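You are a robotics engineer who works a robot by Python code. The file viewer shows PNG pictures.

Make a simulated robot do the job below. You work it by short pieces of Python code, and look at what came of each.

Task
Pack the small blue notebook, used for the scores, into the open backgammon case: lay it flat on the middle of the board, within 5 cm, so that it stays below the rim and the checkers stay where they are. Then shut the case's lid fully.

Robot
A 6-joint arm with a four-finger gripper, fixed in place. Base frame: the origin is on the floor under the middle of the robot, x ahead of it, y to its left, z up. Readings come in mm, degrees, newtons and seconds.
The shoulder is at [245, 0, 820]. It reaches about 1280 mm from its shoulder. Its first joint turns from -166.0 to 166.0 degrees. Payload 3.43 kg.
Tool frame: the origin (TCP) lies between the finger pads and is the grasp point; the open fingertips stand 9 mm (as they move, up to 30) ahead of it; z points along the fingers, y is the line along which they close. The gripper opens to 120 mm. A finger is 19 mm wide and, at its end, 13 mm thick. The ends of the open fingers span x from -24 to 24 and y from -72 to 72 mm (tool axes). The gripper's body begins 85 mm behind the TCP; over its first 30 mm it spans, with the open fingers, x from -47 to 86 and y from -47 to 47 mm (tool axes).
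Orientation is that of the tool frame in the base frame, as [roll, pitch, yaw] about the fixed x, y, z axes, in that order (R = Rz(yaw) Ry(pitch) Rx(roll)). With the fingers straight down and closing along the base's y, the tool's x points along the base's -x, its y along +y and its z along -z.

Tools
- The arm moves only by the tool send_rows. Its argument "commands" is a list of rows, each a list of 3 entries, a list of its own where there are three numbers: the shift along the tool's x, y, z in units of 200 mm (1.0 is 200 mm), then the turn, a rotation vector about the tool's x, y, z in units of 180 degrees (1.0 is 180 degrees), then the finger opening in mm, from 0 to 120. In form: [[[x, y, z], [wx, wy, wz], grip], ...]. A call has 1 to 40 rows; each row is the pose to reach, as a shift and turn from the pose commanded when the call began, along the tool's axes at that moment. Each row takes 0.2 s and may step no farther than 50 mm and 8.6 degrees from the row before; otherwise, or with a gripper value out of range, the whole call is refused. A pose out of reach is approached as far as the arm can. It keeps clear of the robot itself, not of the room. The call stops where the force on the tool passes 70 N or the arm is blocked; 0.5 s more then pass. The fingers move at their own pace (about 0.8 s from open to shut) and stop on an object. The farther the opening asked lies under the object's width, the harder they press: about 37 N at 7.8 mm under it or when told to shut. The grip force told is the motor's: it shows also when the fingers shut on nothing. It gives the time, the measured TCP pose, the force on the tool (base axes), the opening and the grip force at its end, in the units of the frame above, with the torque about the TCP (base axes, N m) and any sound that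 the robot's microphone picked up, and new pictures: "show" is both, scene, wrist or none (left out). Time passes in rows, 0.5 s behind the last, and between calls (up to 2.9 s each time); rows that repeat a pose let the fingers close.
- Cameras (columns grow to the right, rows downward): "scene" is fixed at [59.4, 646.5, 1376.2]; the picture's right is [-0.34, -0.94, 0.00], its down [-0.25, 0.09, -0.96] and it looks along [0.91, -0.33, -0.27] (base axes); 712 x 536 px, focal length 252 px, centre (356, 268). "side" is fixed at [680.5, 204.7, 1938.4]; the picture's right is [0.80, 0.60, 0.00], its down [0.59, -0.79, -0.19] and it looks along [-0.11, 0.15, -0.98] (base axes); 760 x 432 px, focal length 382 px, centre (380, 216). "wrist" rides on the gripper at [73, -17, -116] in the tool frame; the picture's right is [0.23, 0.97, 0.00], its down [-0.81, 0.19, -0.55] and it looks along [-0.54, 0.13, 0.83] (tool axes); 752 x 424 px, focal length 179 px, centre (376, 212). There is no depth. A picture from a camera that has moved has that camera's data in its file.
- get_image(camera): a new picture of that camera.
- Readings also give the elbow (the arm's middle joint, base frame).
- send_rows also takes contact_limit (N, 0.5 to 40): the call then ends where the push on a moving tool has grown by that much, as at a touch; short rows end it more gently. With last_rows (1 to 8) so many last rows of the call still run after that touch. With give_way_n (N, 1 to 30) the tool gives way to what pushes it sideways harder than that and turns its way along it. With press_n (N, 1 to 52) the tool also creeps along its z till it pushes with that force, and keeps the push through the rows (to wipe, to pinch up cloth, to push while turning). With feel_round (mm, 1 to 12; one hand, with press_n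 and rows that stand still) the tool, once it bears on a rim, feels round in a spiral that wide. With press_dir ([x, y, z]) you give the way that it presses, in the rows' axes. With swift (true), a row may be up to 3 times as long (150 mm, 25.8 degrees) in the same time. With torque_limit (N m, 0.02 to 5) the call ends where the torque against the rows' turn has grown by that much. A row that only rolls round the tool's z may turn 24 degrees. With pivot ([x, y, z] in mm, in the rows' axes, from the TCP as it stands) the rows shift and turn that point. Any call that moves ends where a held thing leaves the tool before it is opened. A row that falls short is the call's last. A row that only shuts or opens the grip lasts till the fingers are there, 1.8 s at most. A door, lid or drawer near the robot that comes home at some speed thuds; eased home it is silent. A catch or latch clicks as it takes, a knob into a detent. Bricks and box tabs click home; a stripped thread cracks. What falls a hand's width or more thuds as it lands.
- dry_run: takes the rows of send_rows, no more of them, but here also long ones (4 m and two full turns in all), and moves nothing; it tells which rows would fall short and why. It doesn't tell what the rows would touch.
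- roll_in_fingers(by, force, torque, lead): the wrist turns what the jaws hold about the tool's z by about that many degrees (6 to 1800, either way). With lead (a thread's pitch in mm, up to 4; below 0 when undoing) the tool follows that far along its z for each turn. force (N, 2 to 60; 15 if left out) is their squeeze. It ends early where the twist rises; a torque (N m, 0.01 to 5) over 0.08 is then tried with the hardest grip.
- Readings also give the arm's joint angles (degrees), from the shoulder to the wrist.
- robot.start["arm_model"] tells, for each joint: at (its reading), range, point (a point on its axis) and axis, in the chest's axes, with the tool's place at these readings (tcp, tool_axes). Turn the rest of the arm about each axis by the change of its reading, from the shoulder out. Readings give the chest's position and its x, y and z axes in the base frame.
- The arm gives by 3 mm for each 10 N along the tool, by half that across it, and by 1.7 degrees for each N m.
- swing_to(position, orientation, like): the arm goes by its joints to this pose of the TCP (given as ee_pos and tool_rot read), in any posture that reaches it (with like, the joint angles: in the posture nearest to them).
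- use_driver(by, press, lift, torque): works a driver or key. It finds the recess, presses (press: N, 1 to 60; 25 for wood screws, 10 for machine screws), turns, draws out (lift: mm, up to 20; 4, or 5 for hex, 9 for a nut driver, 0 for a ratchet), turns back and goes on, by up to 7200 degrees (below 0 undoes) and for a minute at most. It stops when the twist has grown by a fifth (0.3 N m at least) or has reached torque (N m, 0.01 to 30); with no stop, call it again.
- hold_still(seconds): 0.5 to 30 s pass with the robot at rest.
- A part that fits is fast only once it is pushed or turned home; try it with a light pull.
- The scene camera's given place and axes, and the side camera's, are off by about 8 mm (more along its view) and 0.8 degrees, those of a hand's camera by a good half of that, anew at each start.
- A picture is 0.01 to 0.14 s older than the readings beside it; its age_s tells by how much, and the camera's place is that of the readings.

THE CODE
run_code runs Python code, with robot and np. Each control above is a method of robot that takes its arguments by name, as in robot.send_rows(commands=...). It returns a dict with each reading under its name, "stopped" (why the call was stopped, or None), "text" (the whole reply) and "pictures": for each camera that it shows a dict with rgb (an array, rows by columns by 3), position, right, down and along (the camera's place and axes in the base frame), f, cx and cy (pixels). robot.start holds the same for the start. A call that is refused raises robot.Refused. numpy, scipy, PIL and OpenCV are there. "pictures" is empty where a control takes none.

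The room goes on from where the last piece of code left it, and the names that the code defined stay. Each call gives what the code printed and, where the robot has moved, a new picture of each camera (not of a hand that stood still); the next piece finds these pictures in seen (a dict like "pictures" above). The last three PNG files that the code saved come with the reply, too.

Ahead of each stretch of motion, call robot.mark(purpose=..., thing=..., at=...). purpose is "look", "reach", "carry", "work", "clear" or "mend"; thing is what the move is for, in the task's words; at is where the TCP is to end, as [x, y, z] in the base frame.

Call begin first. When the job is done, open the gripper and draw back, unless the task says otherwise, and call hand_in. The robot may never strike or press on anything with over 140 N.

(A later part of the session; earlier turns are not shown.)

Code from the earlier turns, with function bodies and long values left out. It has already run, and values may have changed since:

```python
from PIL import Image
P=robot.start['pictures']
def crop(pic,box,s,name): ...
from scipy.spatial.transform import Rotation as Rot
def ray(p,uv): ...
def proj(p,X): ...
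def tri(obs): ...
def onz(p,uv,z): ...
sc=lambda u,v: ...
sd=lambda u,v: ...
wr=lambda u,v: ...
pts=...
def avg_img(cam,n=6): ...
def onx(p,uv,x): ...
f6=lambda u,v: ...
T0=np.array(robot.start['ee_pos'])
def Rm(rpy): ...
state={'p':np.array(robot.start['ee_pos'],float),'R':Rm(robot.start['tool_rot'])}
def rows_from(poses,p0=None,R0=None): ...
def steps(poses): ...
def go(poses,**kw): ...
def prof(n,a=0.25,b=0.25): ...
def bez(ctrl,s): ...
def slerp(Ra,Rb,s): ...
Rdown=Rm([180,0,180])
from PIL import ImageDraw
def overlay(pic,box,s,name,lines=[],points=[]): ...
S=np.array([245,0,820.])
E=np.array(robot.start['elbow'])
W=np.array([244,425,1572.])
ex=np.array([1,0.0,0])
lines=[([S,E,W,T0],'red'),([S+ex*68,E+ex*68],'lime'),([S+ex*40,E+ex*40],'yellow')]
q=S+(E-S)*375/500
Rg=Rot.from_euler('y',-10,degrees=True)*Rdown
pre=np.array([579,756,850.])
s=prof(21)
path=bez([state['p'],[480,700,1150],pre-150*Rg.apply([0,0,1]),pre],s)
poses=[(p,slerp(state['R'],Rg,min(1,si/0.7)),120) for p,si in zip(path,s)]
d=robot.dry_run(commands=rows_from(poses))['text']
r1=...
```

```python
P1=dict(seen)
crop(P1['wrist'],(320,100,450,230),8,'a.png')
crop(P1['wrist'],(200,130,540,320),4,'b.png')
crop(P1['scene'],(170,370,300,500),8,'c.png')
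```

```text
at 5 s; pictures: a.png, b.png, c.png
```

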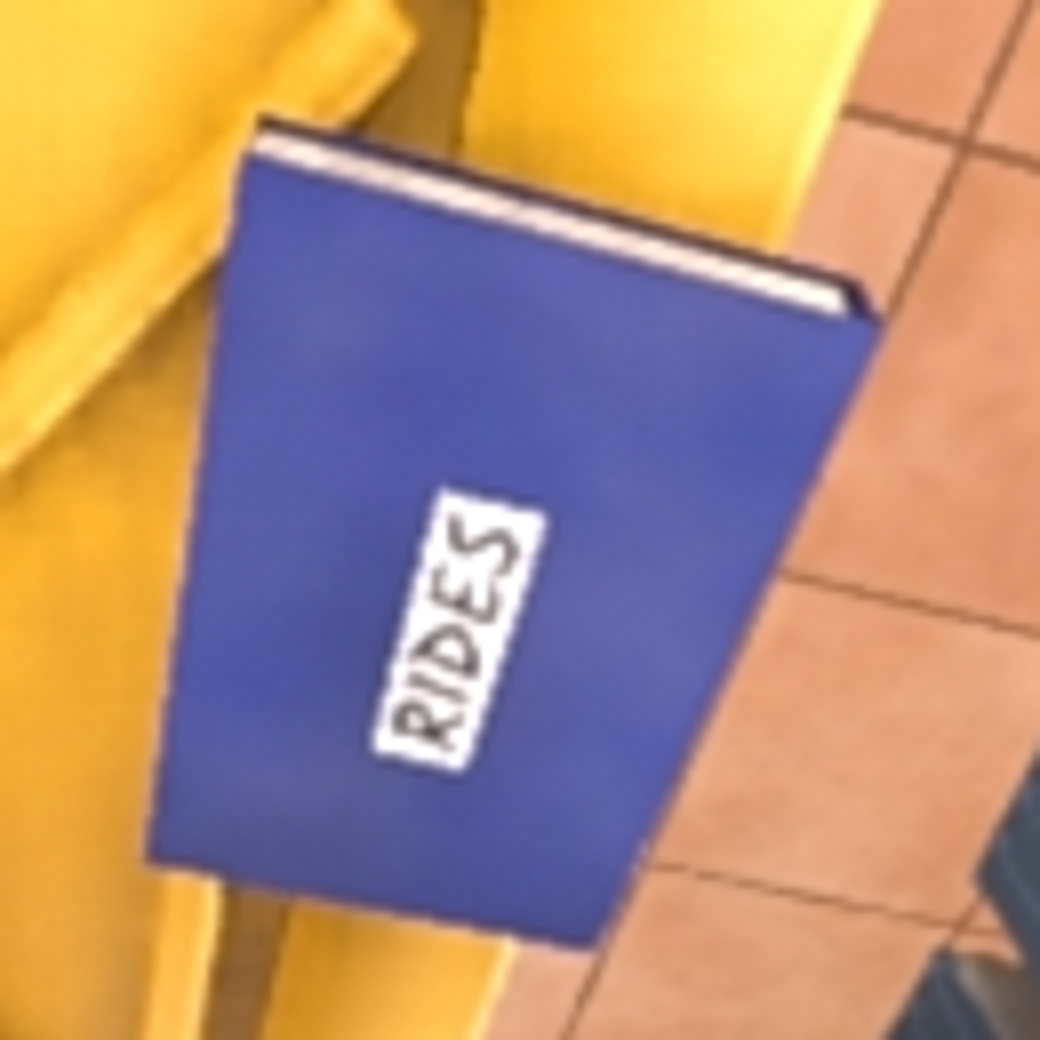

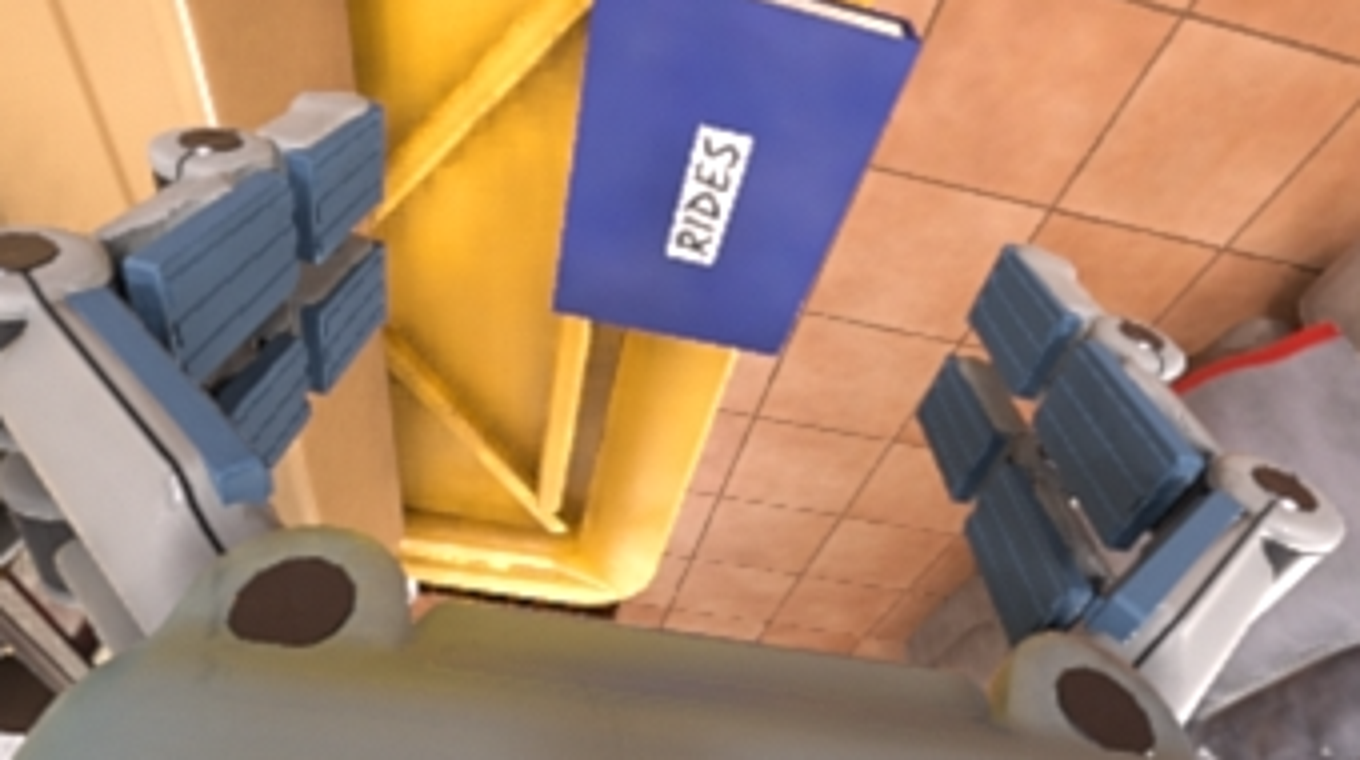

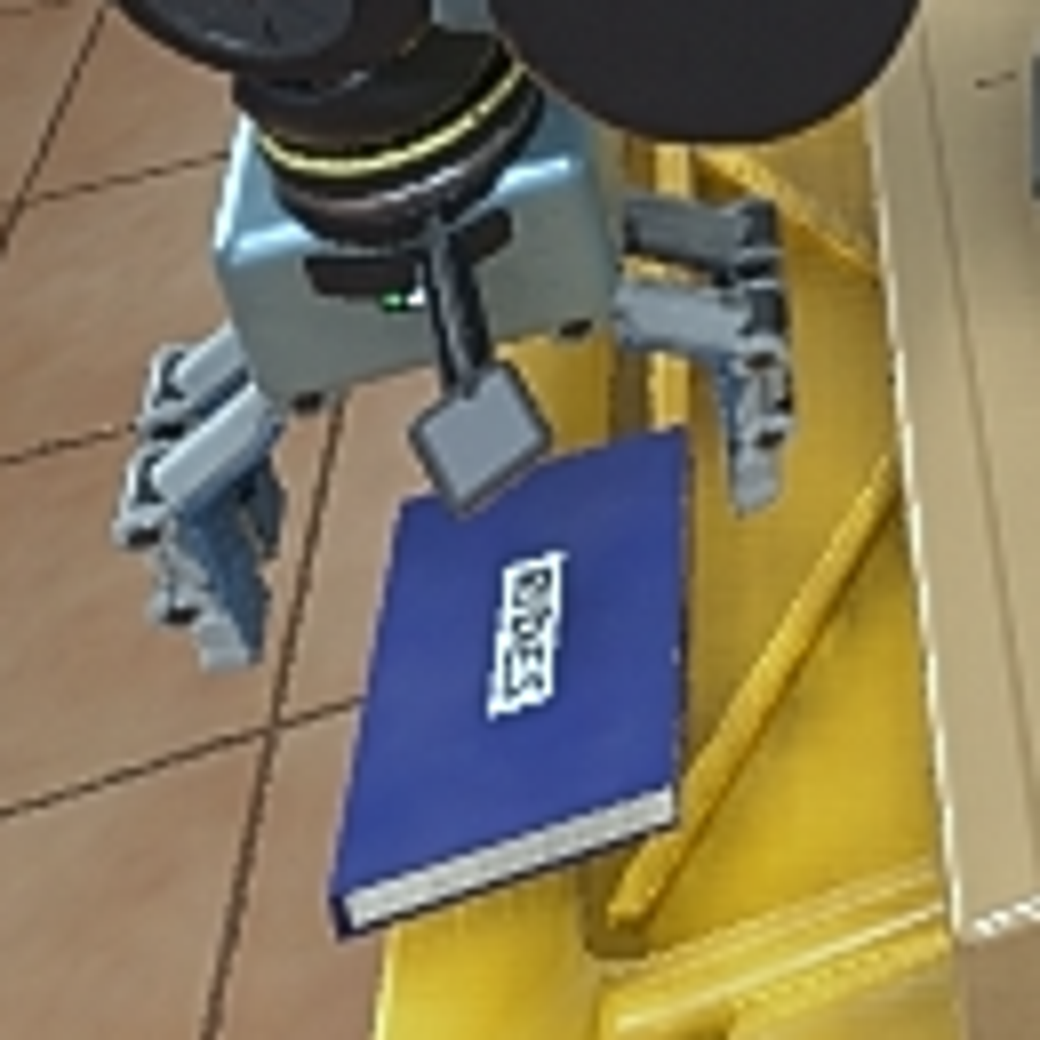

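```python
crop(P['wrist'],(380,170,460,250),12,'d.png')
crop(P1['side'],(410,70,510,170),10,'e.png')
```

```text
at 5 s; pictures: d.png, e.png
```

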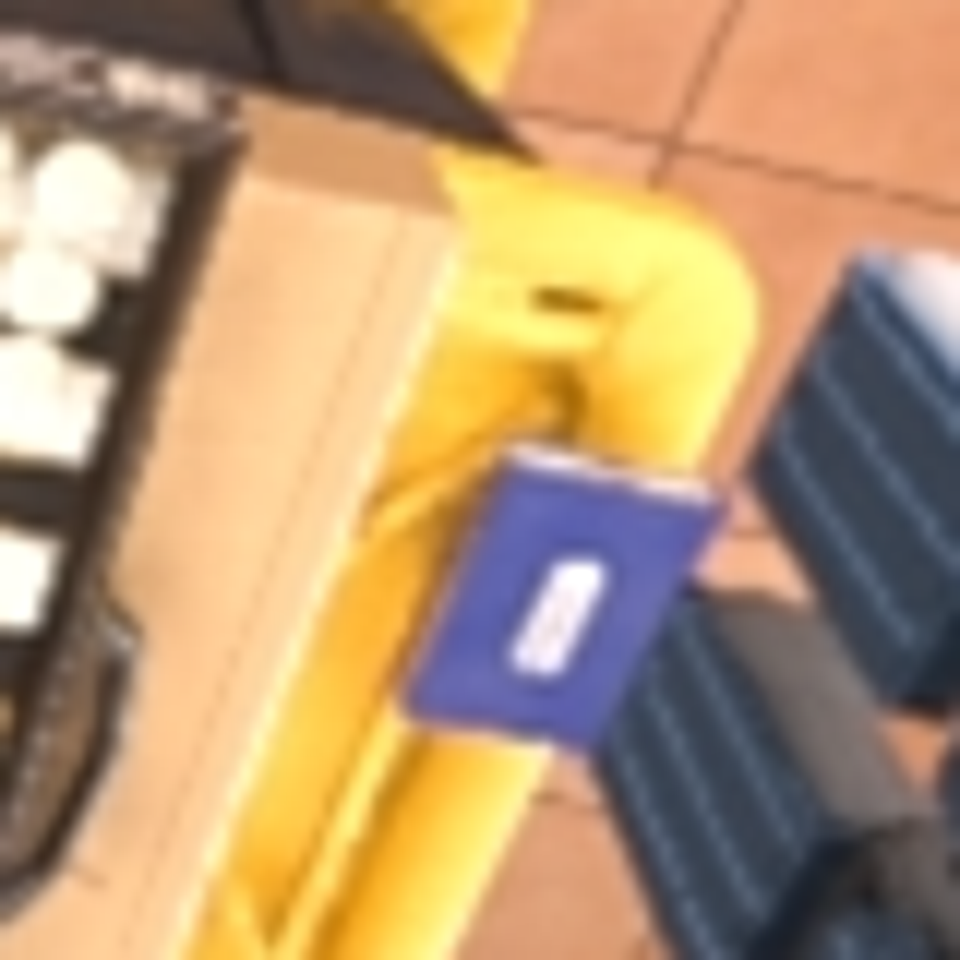

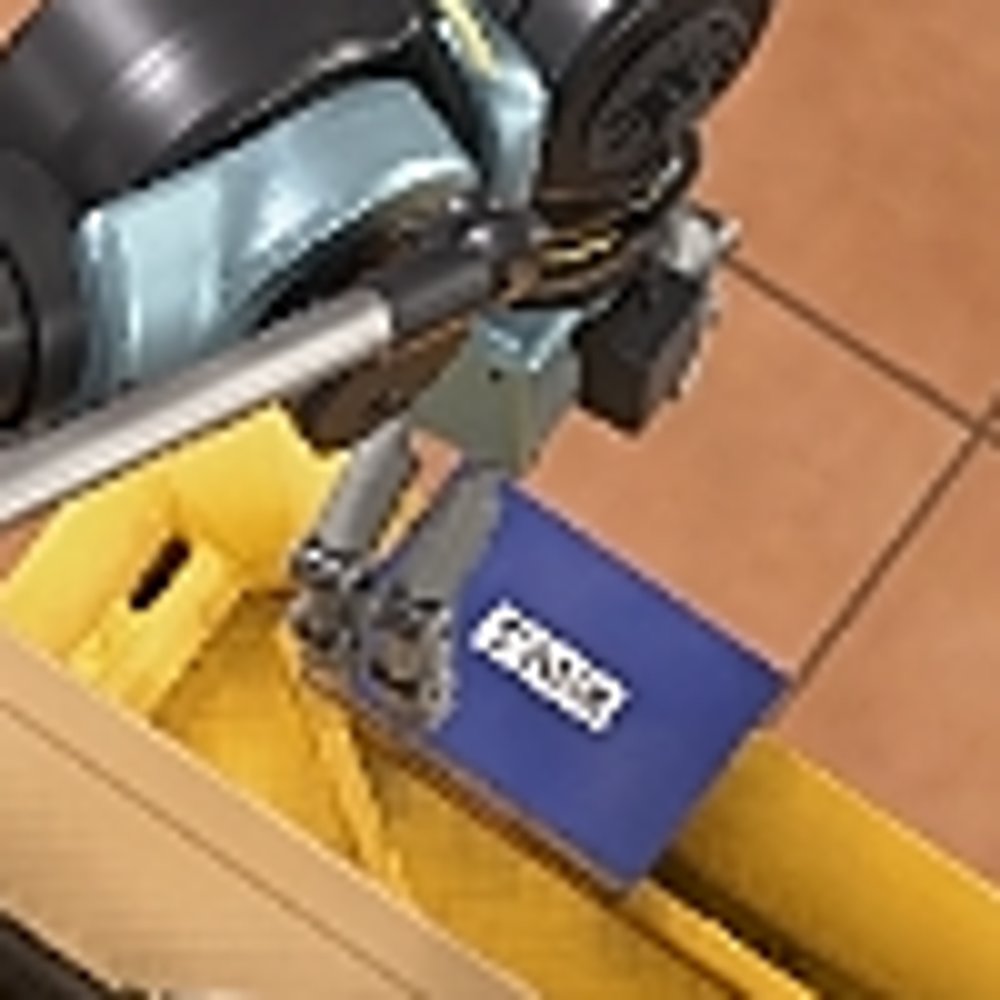

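```python
from scipy.optimize import least_squares
def cc(box,s): return lambda u,v:np.array([box[0]+u/s,box[1]+v/s])
def corr(p,c):
    M=np.stack([p['right'],p['down'],p['along']],1); U,_,Vt=np.linalg.svd(M); M=U@Vt
    q=dict(p); q['position']=np.array(p['position'])+M@c[:3]; M2=M@Rot.from_rotvec(np.radians(c[3:6])).as_matrix()
    q['right'],q['down'],q['along']=M2.T; return q
OBS=[] # cam,pic,name or xyz,uv,sigma
for k,v in pts.items():
    if k[0]=='n': continue
    for c,uv in zip(['scene','side','wrist'],v):
        if uv is not None: OBS.append((c,P[c],k,uv,0.5 if k[0] in 'w' else 1.0))
a=cc((200,410),12); b=cc((420,100),12); w0=cc((380,170),12); w1=cc((320,100),8)
for k,u1,u2,u3,u4 in [('n1',a(136,860),b(441,182),w0(727,502),w1(883,322)),('n2',a(650,694),b(250,428),w0(503,458),w1(245,153)),('n3',a(672,154),b(638,702),w0(403,717),w1(146,862)),('n4',a(240,273),b(832,458),w0(594,754),w1(597,950))]:
    OBS+= [('scene',P['scene'],k,u1,.4),('side',P['side'],k,u2,.4),('wrist',P['wrist'],k,u3,.4),('wrist',P1['wrist'],k,u4,.4)]
OBS+=[('scene',P['scene'],'n1b',a(150,932),.5),('scene',P['scene'],'n2b',a(655,760),.5),('wrist',P1['wrist'],'n1b',w1(850,277),.5),('wrist',P1['wrist'],'n2b',w1(259,113),.5)]
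def tool2base(r,x): return np.array(r['ee_pos'])+Rm(r['tool_rot']).apply(x)
wb=cc((200,130),4); s1=cc((170,370),8)
for x,uv in [((23.5,-59.65,9),wb(383,105)),((4.5,-59.65,9),wb(385,200)),((-4.5,-59.65,9),wb(384,242)),((-23.5,-59.65,9),wb(387,322)),((23.5,59.65,9),wb(1003,247)),((4.5,59.65,9),wb(968,315)),((-4.5,59.65,9),wb(950,355)),((-23.5,59.65,9),wb(917,410))]:
    OBS.append(('wrist',P1['wrist'],tool2base(r1,x),uv,1.0))
for x,uv in [((23.5,59.65,9),f6(378,940)),((23.5,-59.65,9),f6(950,878)),((-23.5,-59.65,9),f6(692,835))]:
    OBS.append(('scene',P['scene'],tool2base(robot.start,x),uv,1.2))
for x,uv in [((23.5,59.65,9),s1(260,662)),((23.5,-59.65,9),s1(738,515))]:
    OBS.append(('scene',P['scene'],tool2base(r1,x),uv,0.8))
def bundle(OBS,verbose=True):
    names=sorted({o[2] for o in OBS if isinstance(o[2],str)})
    X0=[tri([(o[1],o[3]) for o in OBS if isinstance(o[2],str) and o[2]==n])[0] for n in names]
    ci={'scene':0,'side':1,'wrist':2}
    sig=np.array([6,6,10,.6,.6,.6]*2+[3.5,3.5,5,.4,.4,.4])
    def res(x):
        C=x[:18].reshape(3,6);X=dict(zip(names,x[18:].reshape(-1,3)));out=[x[:18]/sig]
        for c,p,n,uv,sg in OBS:
            out.append((proj(corr(p,C[ci[c]]),X[n] if isinstance(n,str) else n)-uv)/sg)
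        for grp in [['n1','n2','n3','n4'],['n1b','n2b'],['t1','t3','t5'],['w1','w2'],['fn','ff']]:
            z=np.array([X[g][2] for g in grp]); out.append((z-z.mean())/0.7)
        out.append((X['n1']-X['n1b'])[:2]/.3);out.append((X['n2']-X['n2b'])[:2]/.3)
        return np.concatenate(out)
    sol=least_squares(res,np.r_[np.zeros(18),np.ravel(X0)],loss='soft_l1')
    cov=np.linalg.inv(sol.jac.T@sol.jac); sdv=np.sqrt(np.diag(cov))
    C=dict(zip(ci,sol.x[:18].reshape(3,6)));X=dict(zip(names,sol.x[18:].reshape(-1,3)))
    if verbose:
        print('rms',np.sqrt(np.mean(sol.fun**2)),np.abs(sol.fun).max()); print({k:v.round(2) for k,v in C.items()})
        for i,n in enumerate(names): print(n,X[n].round(1),sdv[18+3*i:21+3*i].round(1))
    return C,X
C,X=bundle(OBS)
```

```text
rms 0.569983818687506 2.590514256673373
{'scene': array([ 5.8 ,  6.51, -0.43, -0.94, -0.26,  0.58]), 'side': array([ 0.15, -2.5 ,  6.38, -0.16,  0.26,  0.18]), 'wrist': array([ 3.82,  2.43, -1.22, -0.12,  0.  ,  0.4 ])}
box1 [439.6 647.2 814.2] [2.7 1.8 4.3]
box2 [896.6 650.7 811.2] [4.1 2.7 5.2]
ff [921.9 558.6 856.4] [3.9 2.7 3.3]
fn [407.  557.2 856.4] [2.2 1.8 3.2]
hf [917.7 300.1 860.6] [4.7 2.9 6.6]
hn [407.7 299.  861. ] [2.9 2.9 4.3]
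lf [ 923.4  185.6 1089.8] [4.5 3.  5.5]
ln [ 404.7  185.2 1098. ] [3.3 3.3 3. ]
lno [ 406.5  155.  1080.4] [3.1 3.3 3.1]
n1 [551.4 812.4 755.4] [1.  0.8 1.9]
n1b [551.5 812.3 737.5] [1.  0.9 2.2]
n2 [550.5 723.2 755.2] [0.9 0.6 1.9]
n2b [550.5 723.2 737.6] [0.9 0.6 2.2]
n3 [679.4 721.2 755.5] [1.8 0.7 1.9]
n4 [681.2 811.3 754.9] [1.8 0.8 1.9]
t1 [565.6 371.7 823.5] [3.  2.3 3.3]
t3 [637.9 370.7 823.5] [3.2 2.4 3.3]
t5 [730.9 371.3 823.4] [3.5 2.4 3.3]
w1 [516.7 375.6 833.1] [2.2 1.5 2.5]
w2 [445.4 519.  833.2] [1.7 1.3 2.4]
at 5 s; pictures: none, as the robot has not moved
```

```python
E1=np.array(r1['elbow']); az=np.arctan2(E1[1],E1[0]-245); lat=np.array([np.sin(az),-np.cos(az),0])
lines=[([S,E1],'red'),([S+lat*40,E1+lat*40],'yellow'),([S+lat*60,E1+lat*60],'lime'),([X['ln'],X['hn']],'cyan')]
overlay(corr(P1['side'],C['side']),(170,110,350,300),6,'a.png',lines)
overlay(corr(P1['scene'],C['scene']),(430,230,712,536),3,'b.png',lines)
```

```text
at 5 s; pictures: a.png, b.png
```

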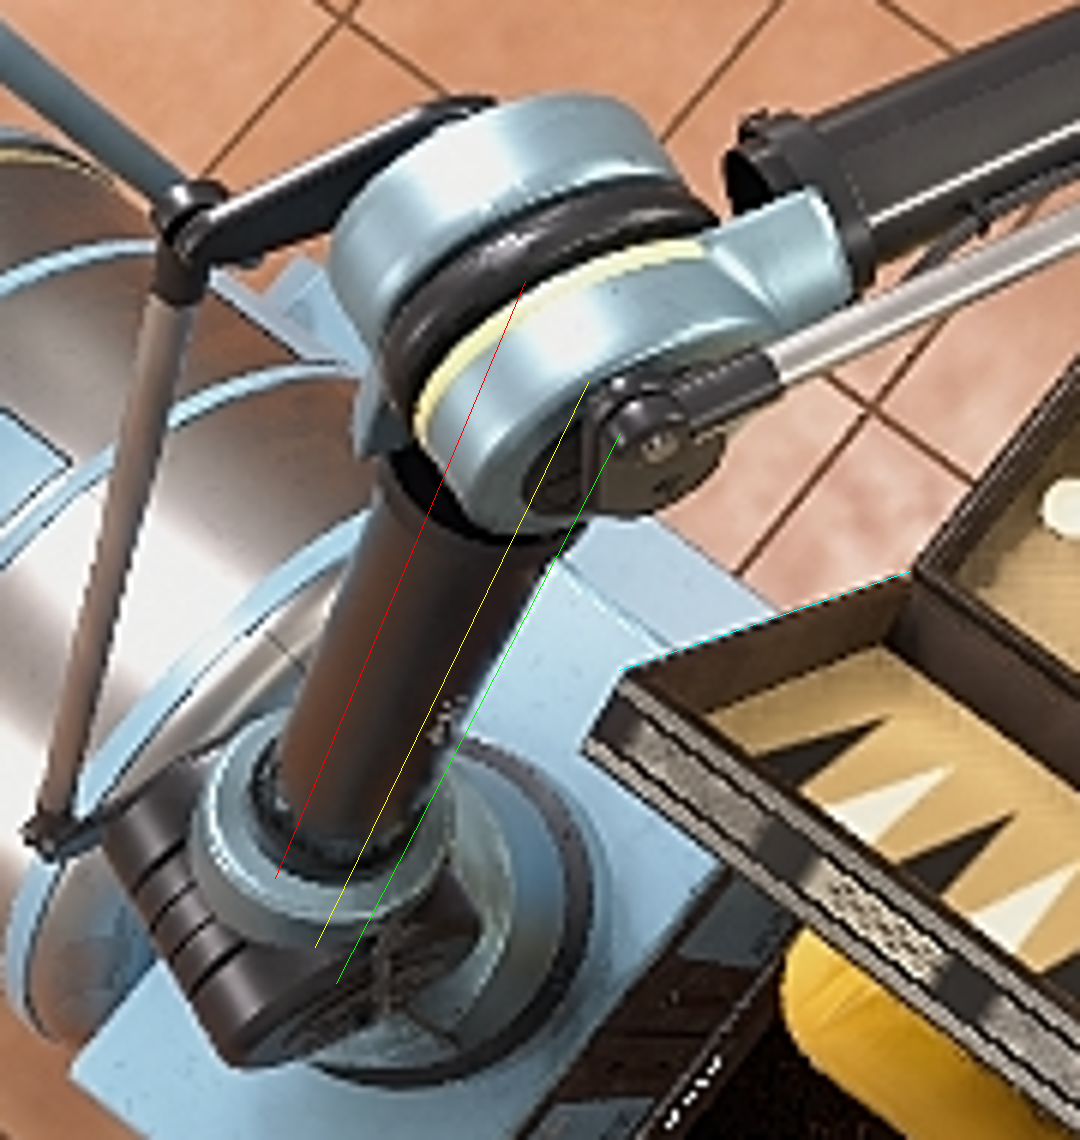

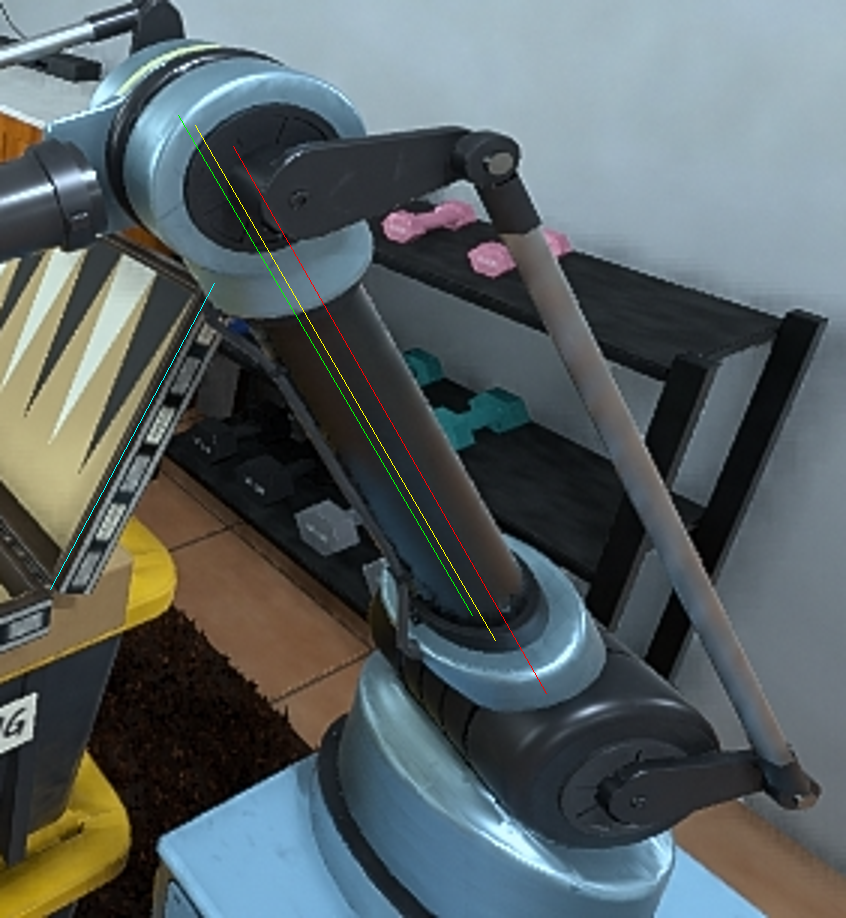

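```python
Rg2=Rot.from_euler('z',-0.6,degrees=True)*Rg
g=np.array([597,767.2,765.])
s=prof(7,.35,.5)
path=bez([state['p'],g+[-8,0,45],g],s)
poses=[(p,slerp(state['R'],Rg2,si),120-14*si) for p,si in zip(path,s)]
print(steps(poses))
robot.mark(purpose='reach',thing='small blue notebook',at=g.tolist())
r2=go(poses,show='wrist')
crop(r2['pictures']['wrist'],(260,90,520,290),5,'a.png')
```

```text
([4.5, 13.5, 22.0, 22.0, 15.7, 9.4, 3.1], [0.0, 0.1, 0.2, 0.2, 0.1, 0.1, 0.0])
clock: 6.9
ee_pos: [596.9, 766.9, 766.1]
tool_rot: [179.9, 9.9, 179.1]
contact_force: [0.1, 0.6, 0.3]
torque: [-0.04, -0.01, 0.0]
opening: 106.4
grip_force: 0.1
joint angles: [-68.8, 40.3, 0.0, 115.0, -10.0, 86.2, 70.0]
elbow: [360.7, 301.9, 1201.4]
joints allow a turn about the tool's z of: [100.0, -240.0]
chest position: [255.6, 1.5, 816.3]
chest axes: [[0.9999, -0.0001, -0.0133], [0.0001, 1.0, -0.0001], [0.0133, 0.0001, 0.9999]]
at 7 s; pictures: scene, wrist, side, a.png
```

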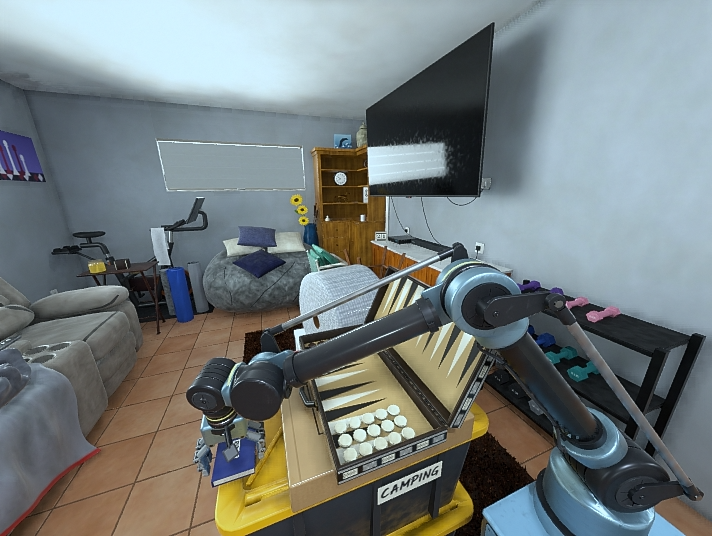

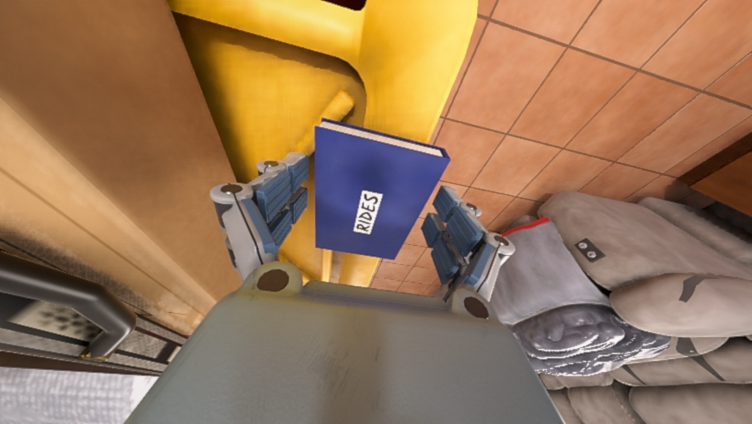

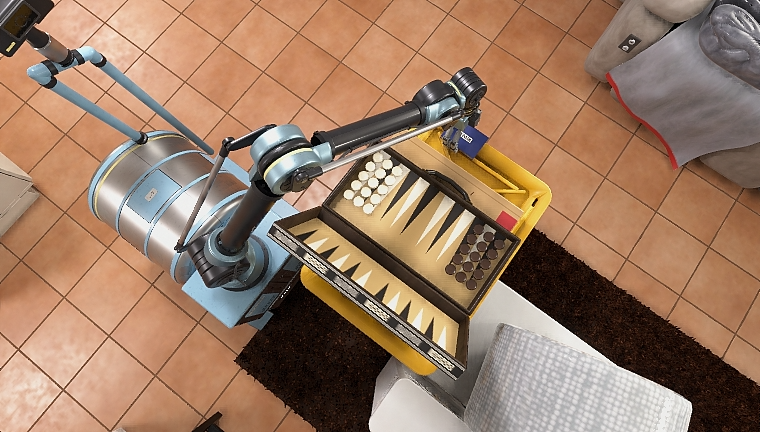

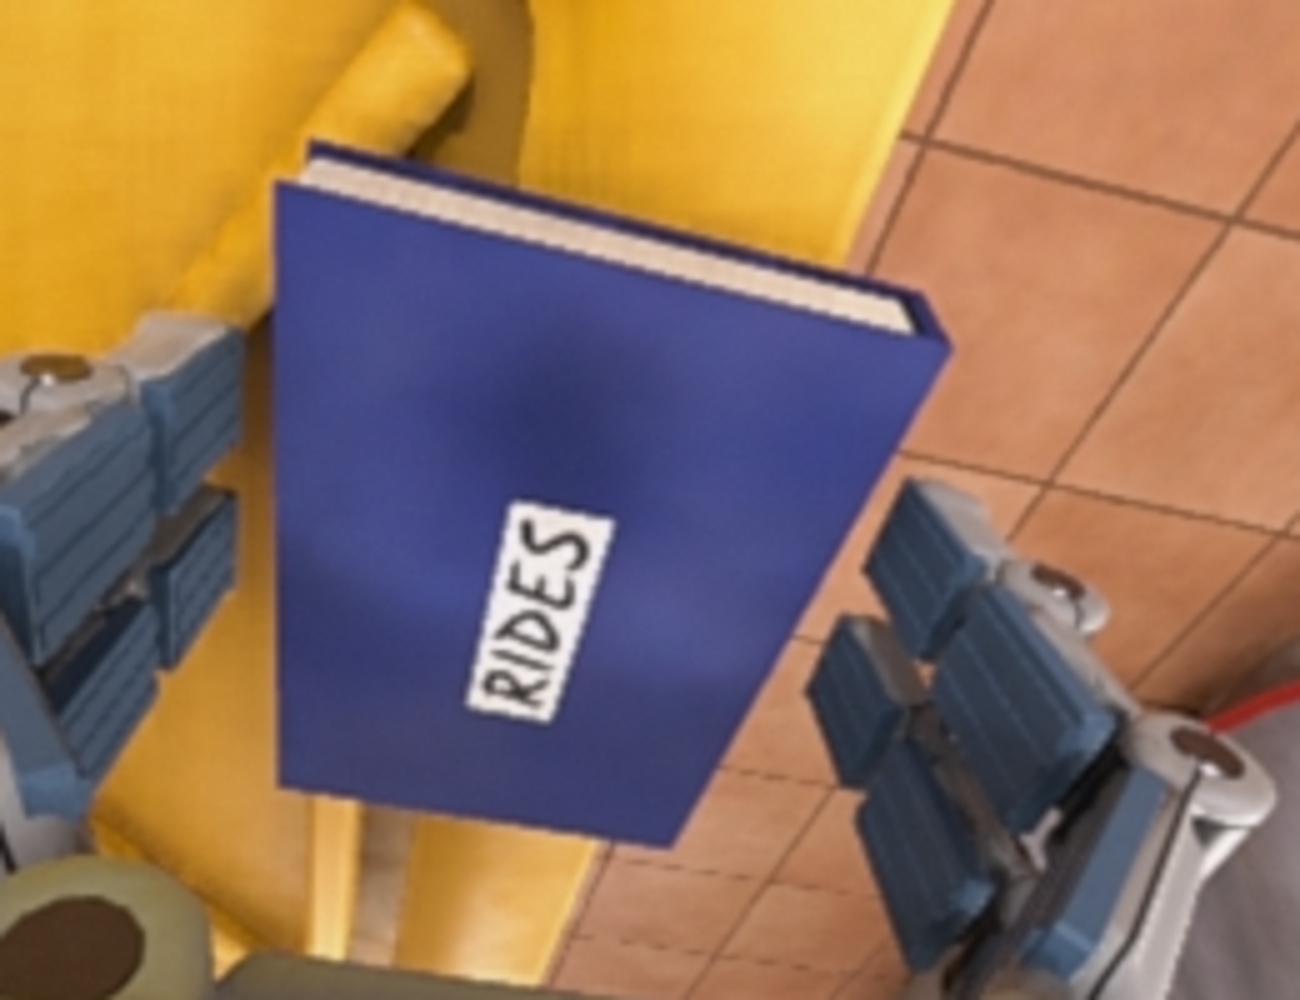

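```python
w2=cc((260,90),5); pw2=r2['pictures']['wrist']
for k,uv in [('n1',w2(951,349)),('n2',w2(273,180)),('n3',w2(278,787)),('n4',w2(673,848)),('n1b',w2(921,292)),('n2b',w2(308,139))]:
    print(k,(proj(corr(pw2,C['wrist']),X[k])-uv).round(1)); OBS.append(('wrist',pw2,k,uv,.5))
C,X=bundle(OBS)
def tipfit(r,p,uv,y):
    o,d=ray(corr(p,C['wrist']),uv); R=Rm(r['tool_rot']); o=R.inv().apply(o-r['ee_pos']); d=R.inv().apply(d); return o+d*(y-o[1])/d[1]
for uv,y in [(w2(243,328),-53.2),(w2(238,585),-53.2),(w2(908,480),53.2),(w2(806,688),53.2)]:
    print(tipfit(r2,pw2,uv,y).round(1))
```

```text
n1 [ 1.3 -2.3]
n2 [ 2.4 -0.4]
n3 [ 1.3 -0.7]
n4 [ 1.1 -0.9]
n1b [ 0.6 -2. ]
n2b [ 2.3 -0.9]
rms 0.6543908296277987 3.259277137996861
{'scene': array([ 6.61,  7.75, -0.42, -0.72, -0.4 ,  0.47]), 'side': array([ 1.07, -2.19,  6.39, -0.19,  0.26, -0.05]), 'wrist': array([ 4.35,  1.59, -1.22, -0.34, -0.13,  0.02])}
box1 [440.3 646.1 815.1] [2.6 1.7 4.1]
box2 [896.4 650.9 813.9] [3.9 2.7 4.9]
ff [922.5 559.3 857.9] [3.7 2.6 3.1]
fn [407.7 556.1 857.9] [2.2 1.7 3.1]
hf [918.5 301.  864.3] [4.5 2.8 5.9]
hn [409.7 298.2 862.1] [2.7 2.7 4.2]
lf [ 924.4  187.  1092.8] [4.3 2.9 5.3]
ln [ 406.8  184.3 1098.8] [3.2 3.2 2.9]
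lno [ 408.7  154.2 1081.3] [2.9 3.1 3. ]
n1 [551.4 811.1 757. ] [0.8 0.7 1.3]
n1b [551.5 811.  739.7] [0.8 0.7 1.5]
n2 [550.4 722.3 756.8] [0.7 0.5 1.3]
n2b [550.4 722.3 740. ] [0.8 0.5 1.5]
n3 [679.1 720.8 757.2] [1.4 0.6 1.2]
n4 [680.6 810.5 756.4] [1.6 0.8 1.3]
t1 [567.  371.3 825.7] [2.9 2.2 3.1]
t3 [639.4 370.4 825.7] [3.  2.3 3.1]
t5 [732.4 371.3 825.7] [3.3 2.3 3.1]
w1 [518.5 374.9 834.3] [2.  1.4 2.2]
w2 [446.4 518.1 834.4] [1.5 1.1 2.2]
[ 21.9 -53.2  16.9]
[-25.2 -53.2  17.7]
[22.2 53.2 15.3]
[-22.8  53.2  15.9]
at 7 s; pictures: none, as the robot has not moved
```

```python
robot.mark(purpose='reach',thing='small blue notebook',at=state['p'].tolist())
r3=go([(state['p'],state['R'],81)],show='wrist')
crop(r3['pictures']['wrist'],(260,90,520,290),5,'a.png')
def arm(p,R):
    W=np.array(p)-243*R.apply([0,0,1]); d=W-S; az=np.arctan2(d[1],d[0]); r=np.hypot(d[0],d[1]); D=np.linalg.norm(d)
    el=np.arctan2(d[2],r)+np.arccos((500**2+D*D-526**2)/(1000*D))
    E=S+500*np.array([np.cos(el)*np.cos(az),np.cos(el)*np.sin(az),np.sin(el)]); return E,W,np.array([np.sin(az),-np.cos(az),0])
def segd(A,B,Q):
    t=np.clip((Q-A)@(B-A)/np.sum((B-A)**2),0,1); return np.linalg.norm(Q-(A+t[:,None]*(B-A)),axis=1).min()
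def lidpts(th,H=(299,862)):
    t=np.radians(th); r=np.array([0,np.cos(t),np.sin(t)]); n=np.array([0,-np.sin(t),np.cos(t)])
    return np.array([np.array([x,H[0],H[1]])+a*r+b*n for x in np.linspace(407,922,40) for a in np.linspace(0,260,20) for b in (0,38)])
def clear(p,R,th=116):
    E,W,l=arm(p,R);Q=lidpts(th)
    return round(min(segd(S+14*l,E+14*l,Q)-40,segd(E,W,Q)-45,segd(E-60*l,E+65*l,Q)-65))
print('now',clear(state['p'],state['R']),arm(state['p'],state['R'])[0])
over=np.array([646,429,872.])
s=prof(20,.25,.3)
p0=state['p']
cpath=bez([p0,p0+[-5,0,150],[600,740,975],[646,470,985],over+[0,0,90],over],s)
cposes=[(p,slerp(state['R'],Rg,si),81) for p,si in zip(cpath,s)]
print(steps(cposes))
for p,R,_ in cposes: print(p.round(),clear(p,R))
print(robot.dry_run(commands=rows_from(cposes))['text'])
```

```text
clock: 7.7
ee_pos: [597.3, 765.9, 767.5]
tool_rot: [-179.9, 9.9, 179.2]
contact_force: [-0.9, -1.2, 1.4]
mean force: [-0.32, -0.62, 1.54]
torque: [-0.15, 0.08, -0.02]
opening: 90.4
grip_force: 31.3
joint angles: [-68.8, 40.4, 0.0, 114.8, -9.9, 86.5, 69.9]
elbow: [362.3, 301.1, 1199.7]
joints allow a turn about the tool's z of: [100.0, -240.0]
chest position: [255.5, 1.4, 816.4]
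chest axes: [[0.9999, -0.0001, -0.0132], [0.0001, 1.0, 0.0], [0.0132, 0.0, 0.9999]]
now 23 [ 370.65589164  310.32761216 1191.35881573]
([3.5, 10.6, 17.7, 24.7, 31.8, 35.2, 35.2, 35.3, 35.3, 35.3, 35.3, 35.3, 35.3, 35.3, 32.3, 26.3, 20.5, 14.7, 8.8, 2.9], [0.0, 0.0, 0.0, 0.0, 0.1, 0.1, 0.1, 0.1, 0.1, 0.1, 0.1, 0.1, 0.1, 0.1, 0.1, 0.0, 0.0, 0.0, 0.0, 0.0])
[597. 766. 771.] 24
[597. 766. 782.] 24
[596. 765. 799.] 25
[596. 763. 824.] 26
[597. 756. 855.] 28
[599. 741. 887.] 31
[603. 718. 913.] 39
[608. 689. 932.] 48
[613. 656. 945.] 59
[618. 623. 954.] 73
[624. 588. 959.] 88
[629. 553. 961.] 103
[635. 518. 959.] 118
[640. 484. 951.] 131
[643. 455. 937.] 120
[645. 438. 918.] 108
[646. 431. 898.] 97
[646. 429. 884.] 91
[646. 429. 875.] 87
[646. 429. 872.] 86
every row is in reach
at 8 s; pictures: scene, wrist, side, a.png
```

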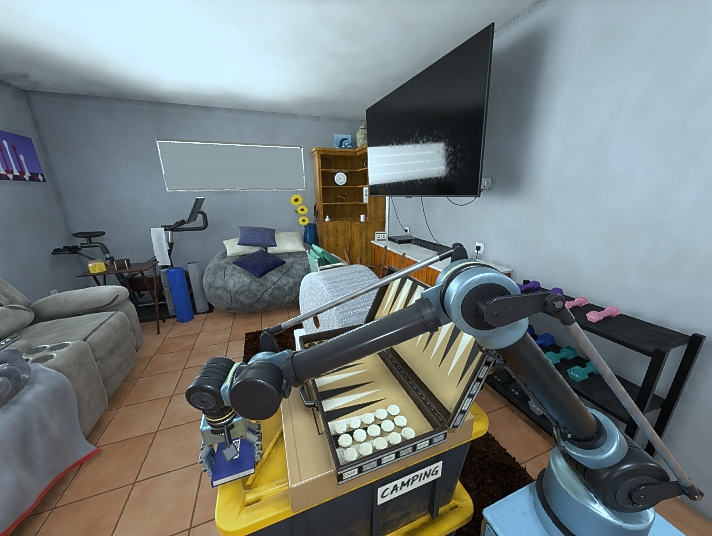

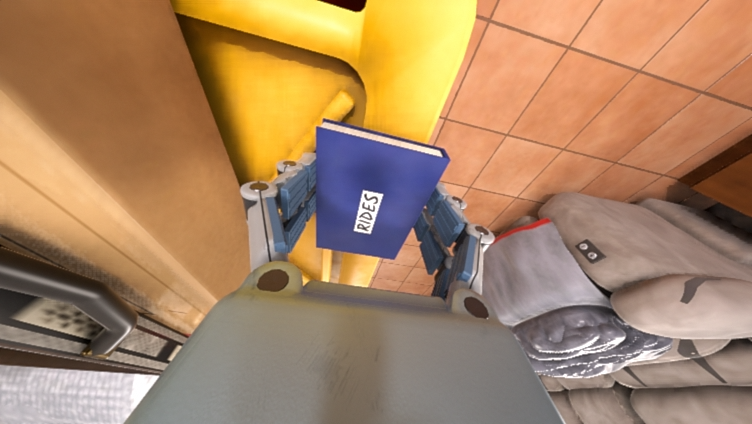

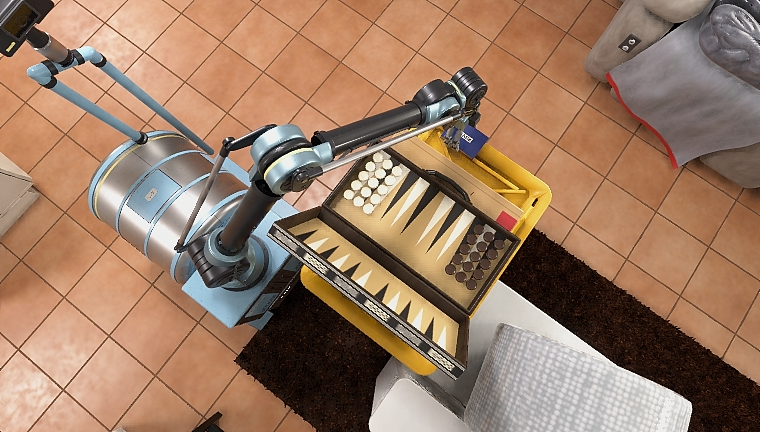

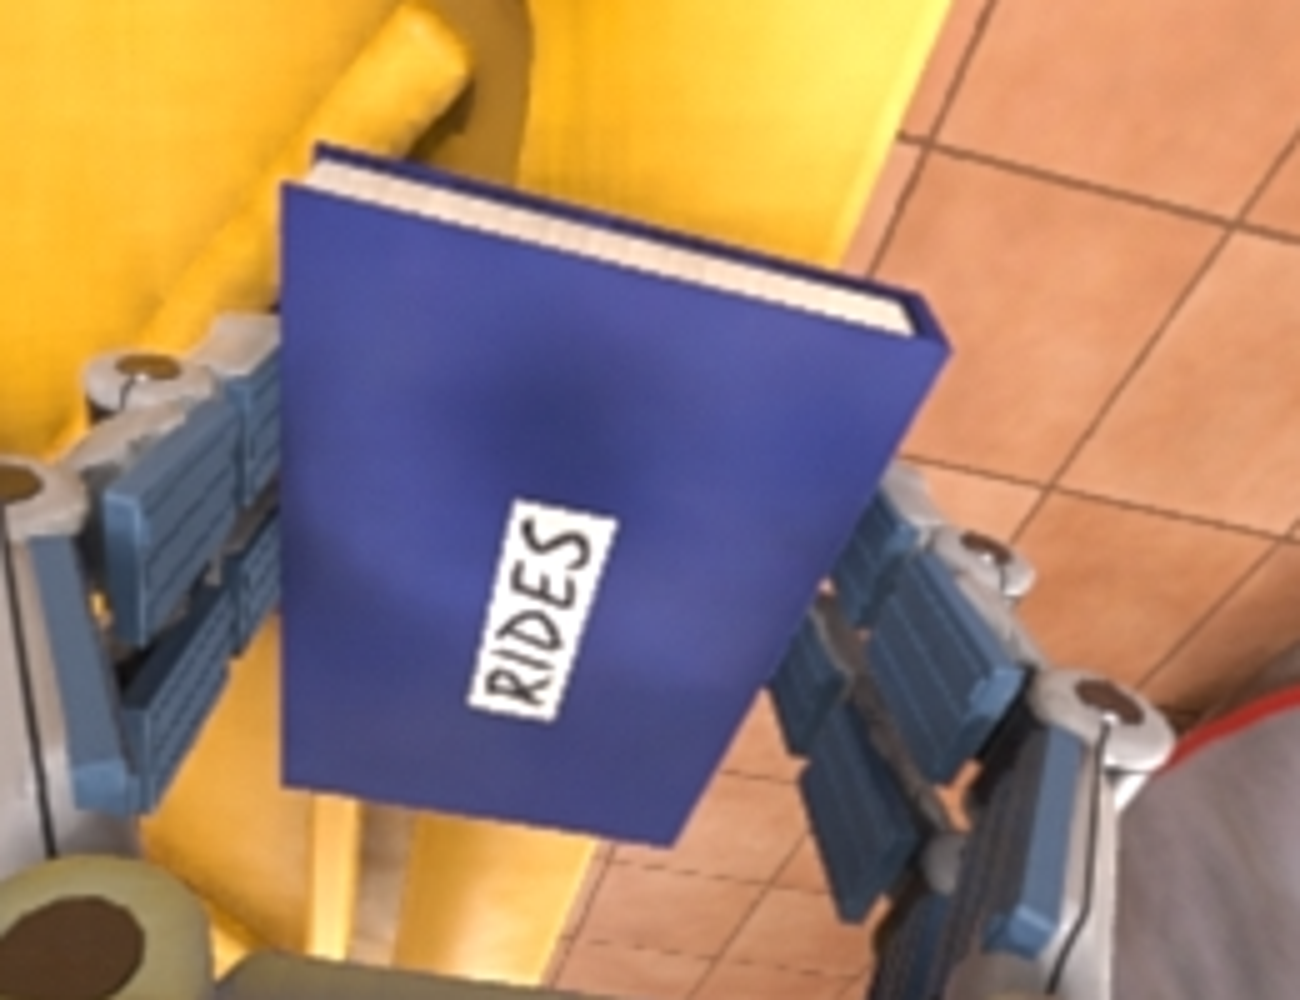

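```python
robot.mark(purpose='carry',thing='small blue notebook',at=over.tolist())
r4=go(cposes,show='wrist')
crop(r4['pictures']['wrist'],(0,0,752,424),2,'a.png')
```

```text
clock: 12.1
ee_pos: [646.0, 428.9, 868.2]
tool_rot: [179.8, 10.0, -179.8]
contact_force: [-0.5, 0.0, -1.0]
torque: [-0.02, 0.03, -0.01]
opening: 90.4
grip_force: 31.8
joint angles: [-51.2, 6.3, 0.0, 116.8, -8.3, 83.1, 51.5]
elbow: [279.3, 39.0, 1316.8]
joints allow a turn about the tool's z of: [120.0, -220.0]
chest position: [255.6, 1.4, 816.3]
chest axes: [[0.9999, -0.0001, -0.0133], [0.0001, 1.0, -0.0001], [0.0133, 0.0001, 0.9999]]
at 12 s; pictures: scene, wrist, side, a.png
```

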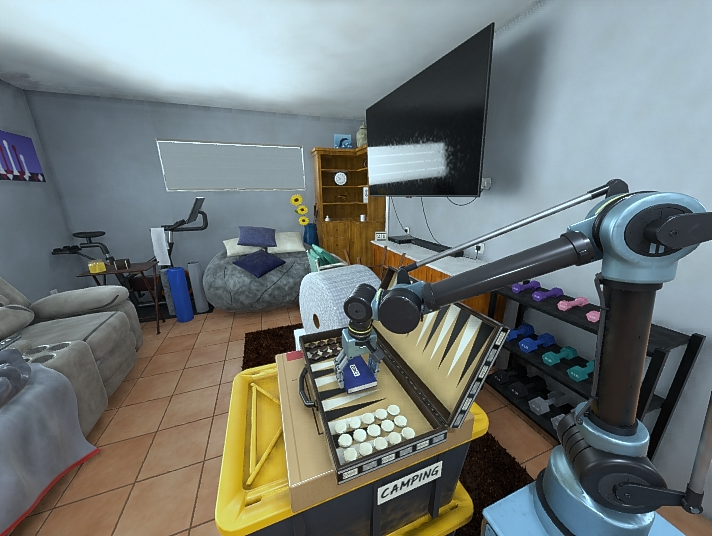

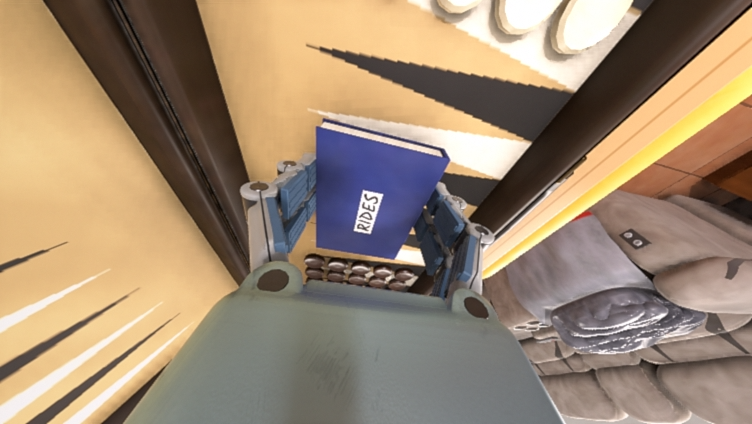

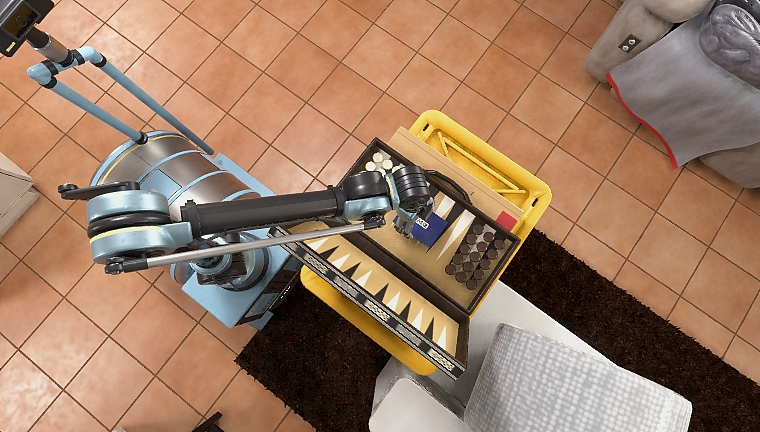

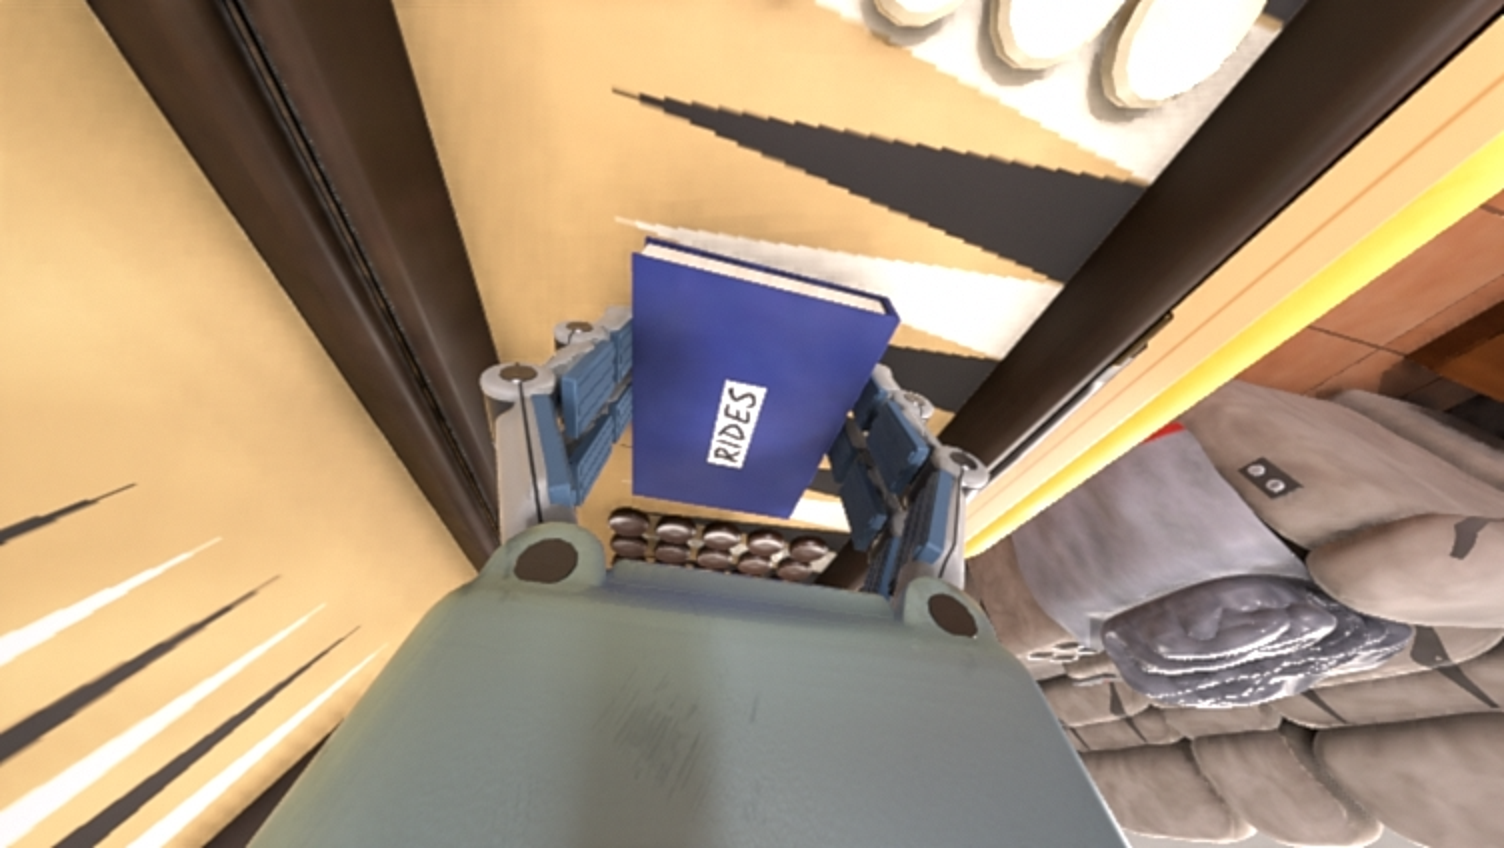

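```python
pw4=r4['pictures']['wrist']
print(proj(corr(pw4,C['wrist']),X['t1'])*2, onz(corr(pw4,C['wrist']),np.array([612,90])/2,825.7))
p0=state['p'].copy()
robot.mark(purpose='carry',thing='small blue notebook',at=[646,429,852])
r5=go([(p0-[0,0,d],state['R'],81) for d in (4,8,11,13,15,17,19,21,23)],contact_limit=3.5,show='wrist')
print(r5['stopped'])
```

```text
[618.99590463  97.07257022] [565.9029826  369.25294846 825.7       ]
clock: 14.2
ee_pos: [647.7, 428.7, 850.0]
tool_rot: [179.9, 10.0, -179.8]
contact_force: [-0.1, -0.4, 0.5]
torque: [-0.08, 0.06, -0.04]
opening: 90.4
grip_force: 30.9
joint angles: [-51.2, 7.5, 0.0, 119.2, -8.3, 83.2, 51.5]
elbow: [284.4, 52.7, 1316.7]
joints allow a turn about the tool's z of: [120.0, -220.0]
chest position: [255.6, 1.4, 816.4]
chest axes: [[0.9999, -0.0001, -0.0133], [0.0001, 1.0, -0.0001], [0.0133, 0.0001, 0.9999]]
stopped in row 8: the force on the tool changed by as much as was asked; the commanded pose now lies on the row's line, as far along as the tool got
stopped in row 8: the force on the tool changed by as much as was asked; the commanded pose now lies on the row's line, as far along as the tool got
at 14 s; pictures: scene, wrist, side
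```

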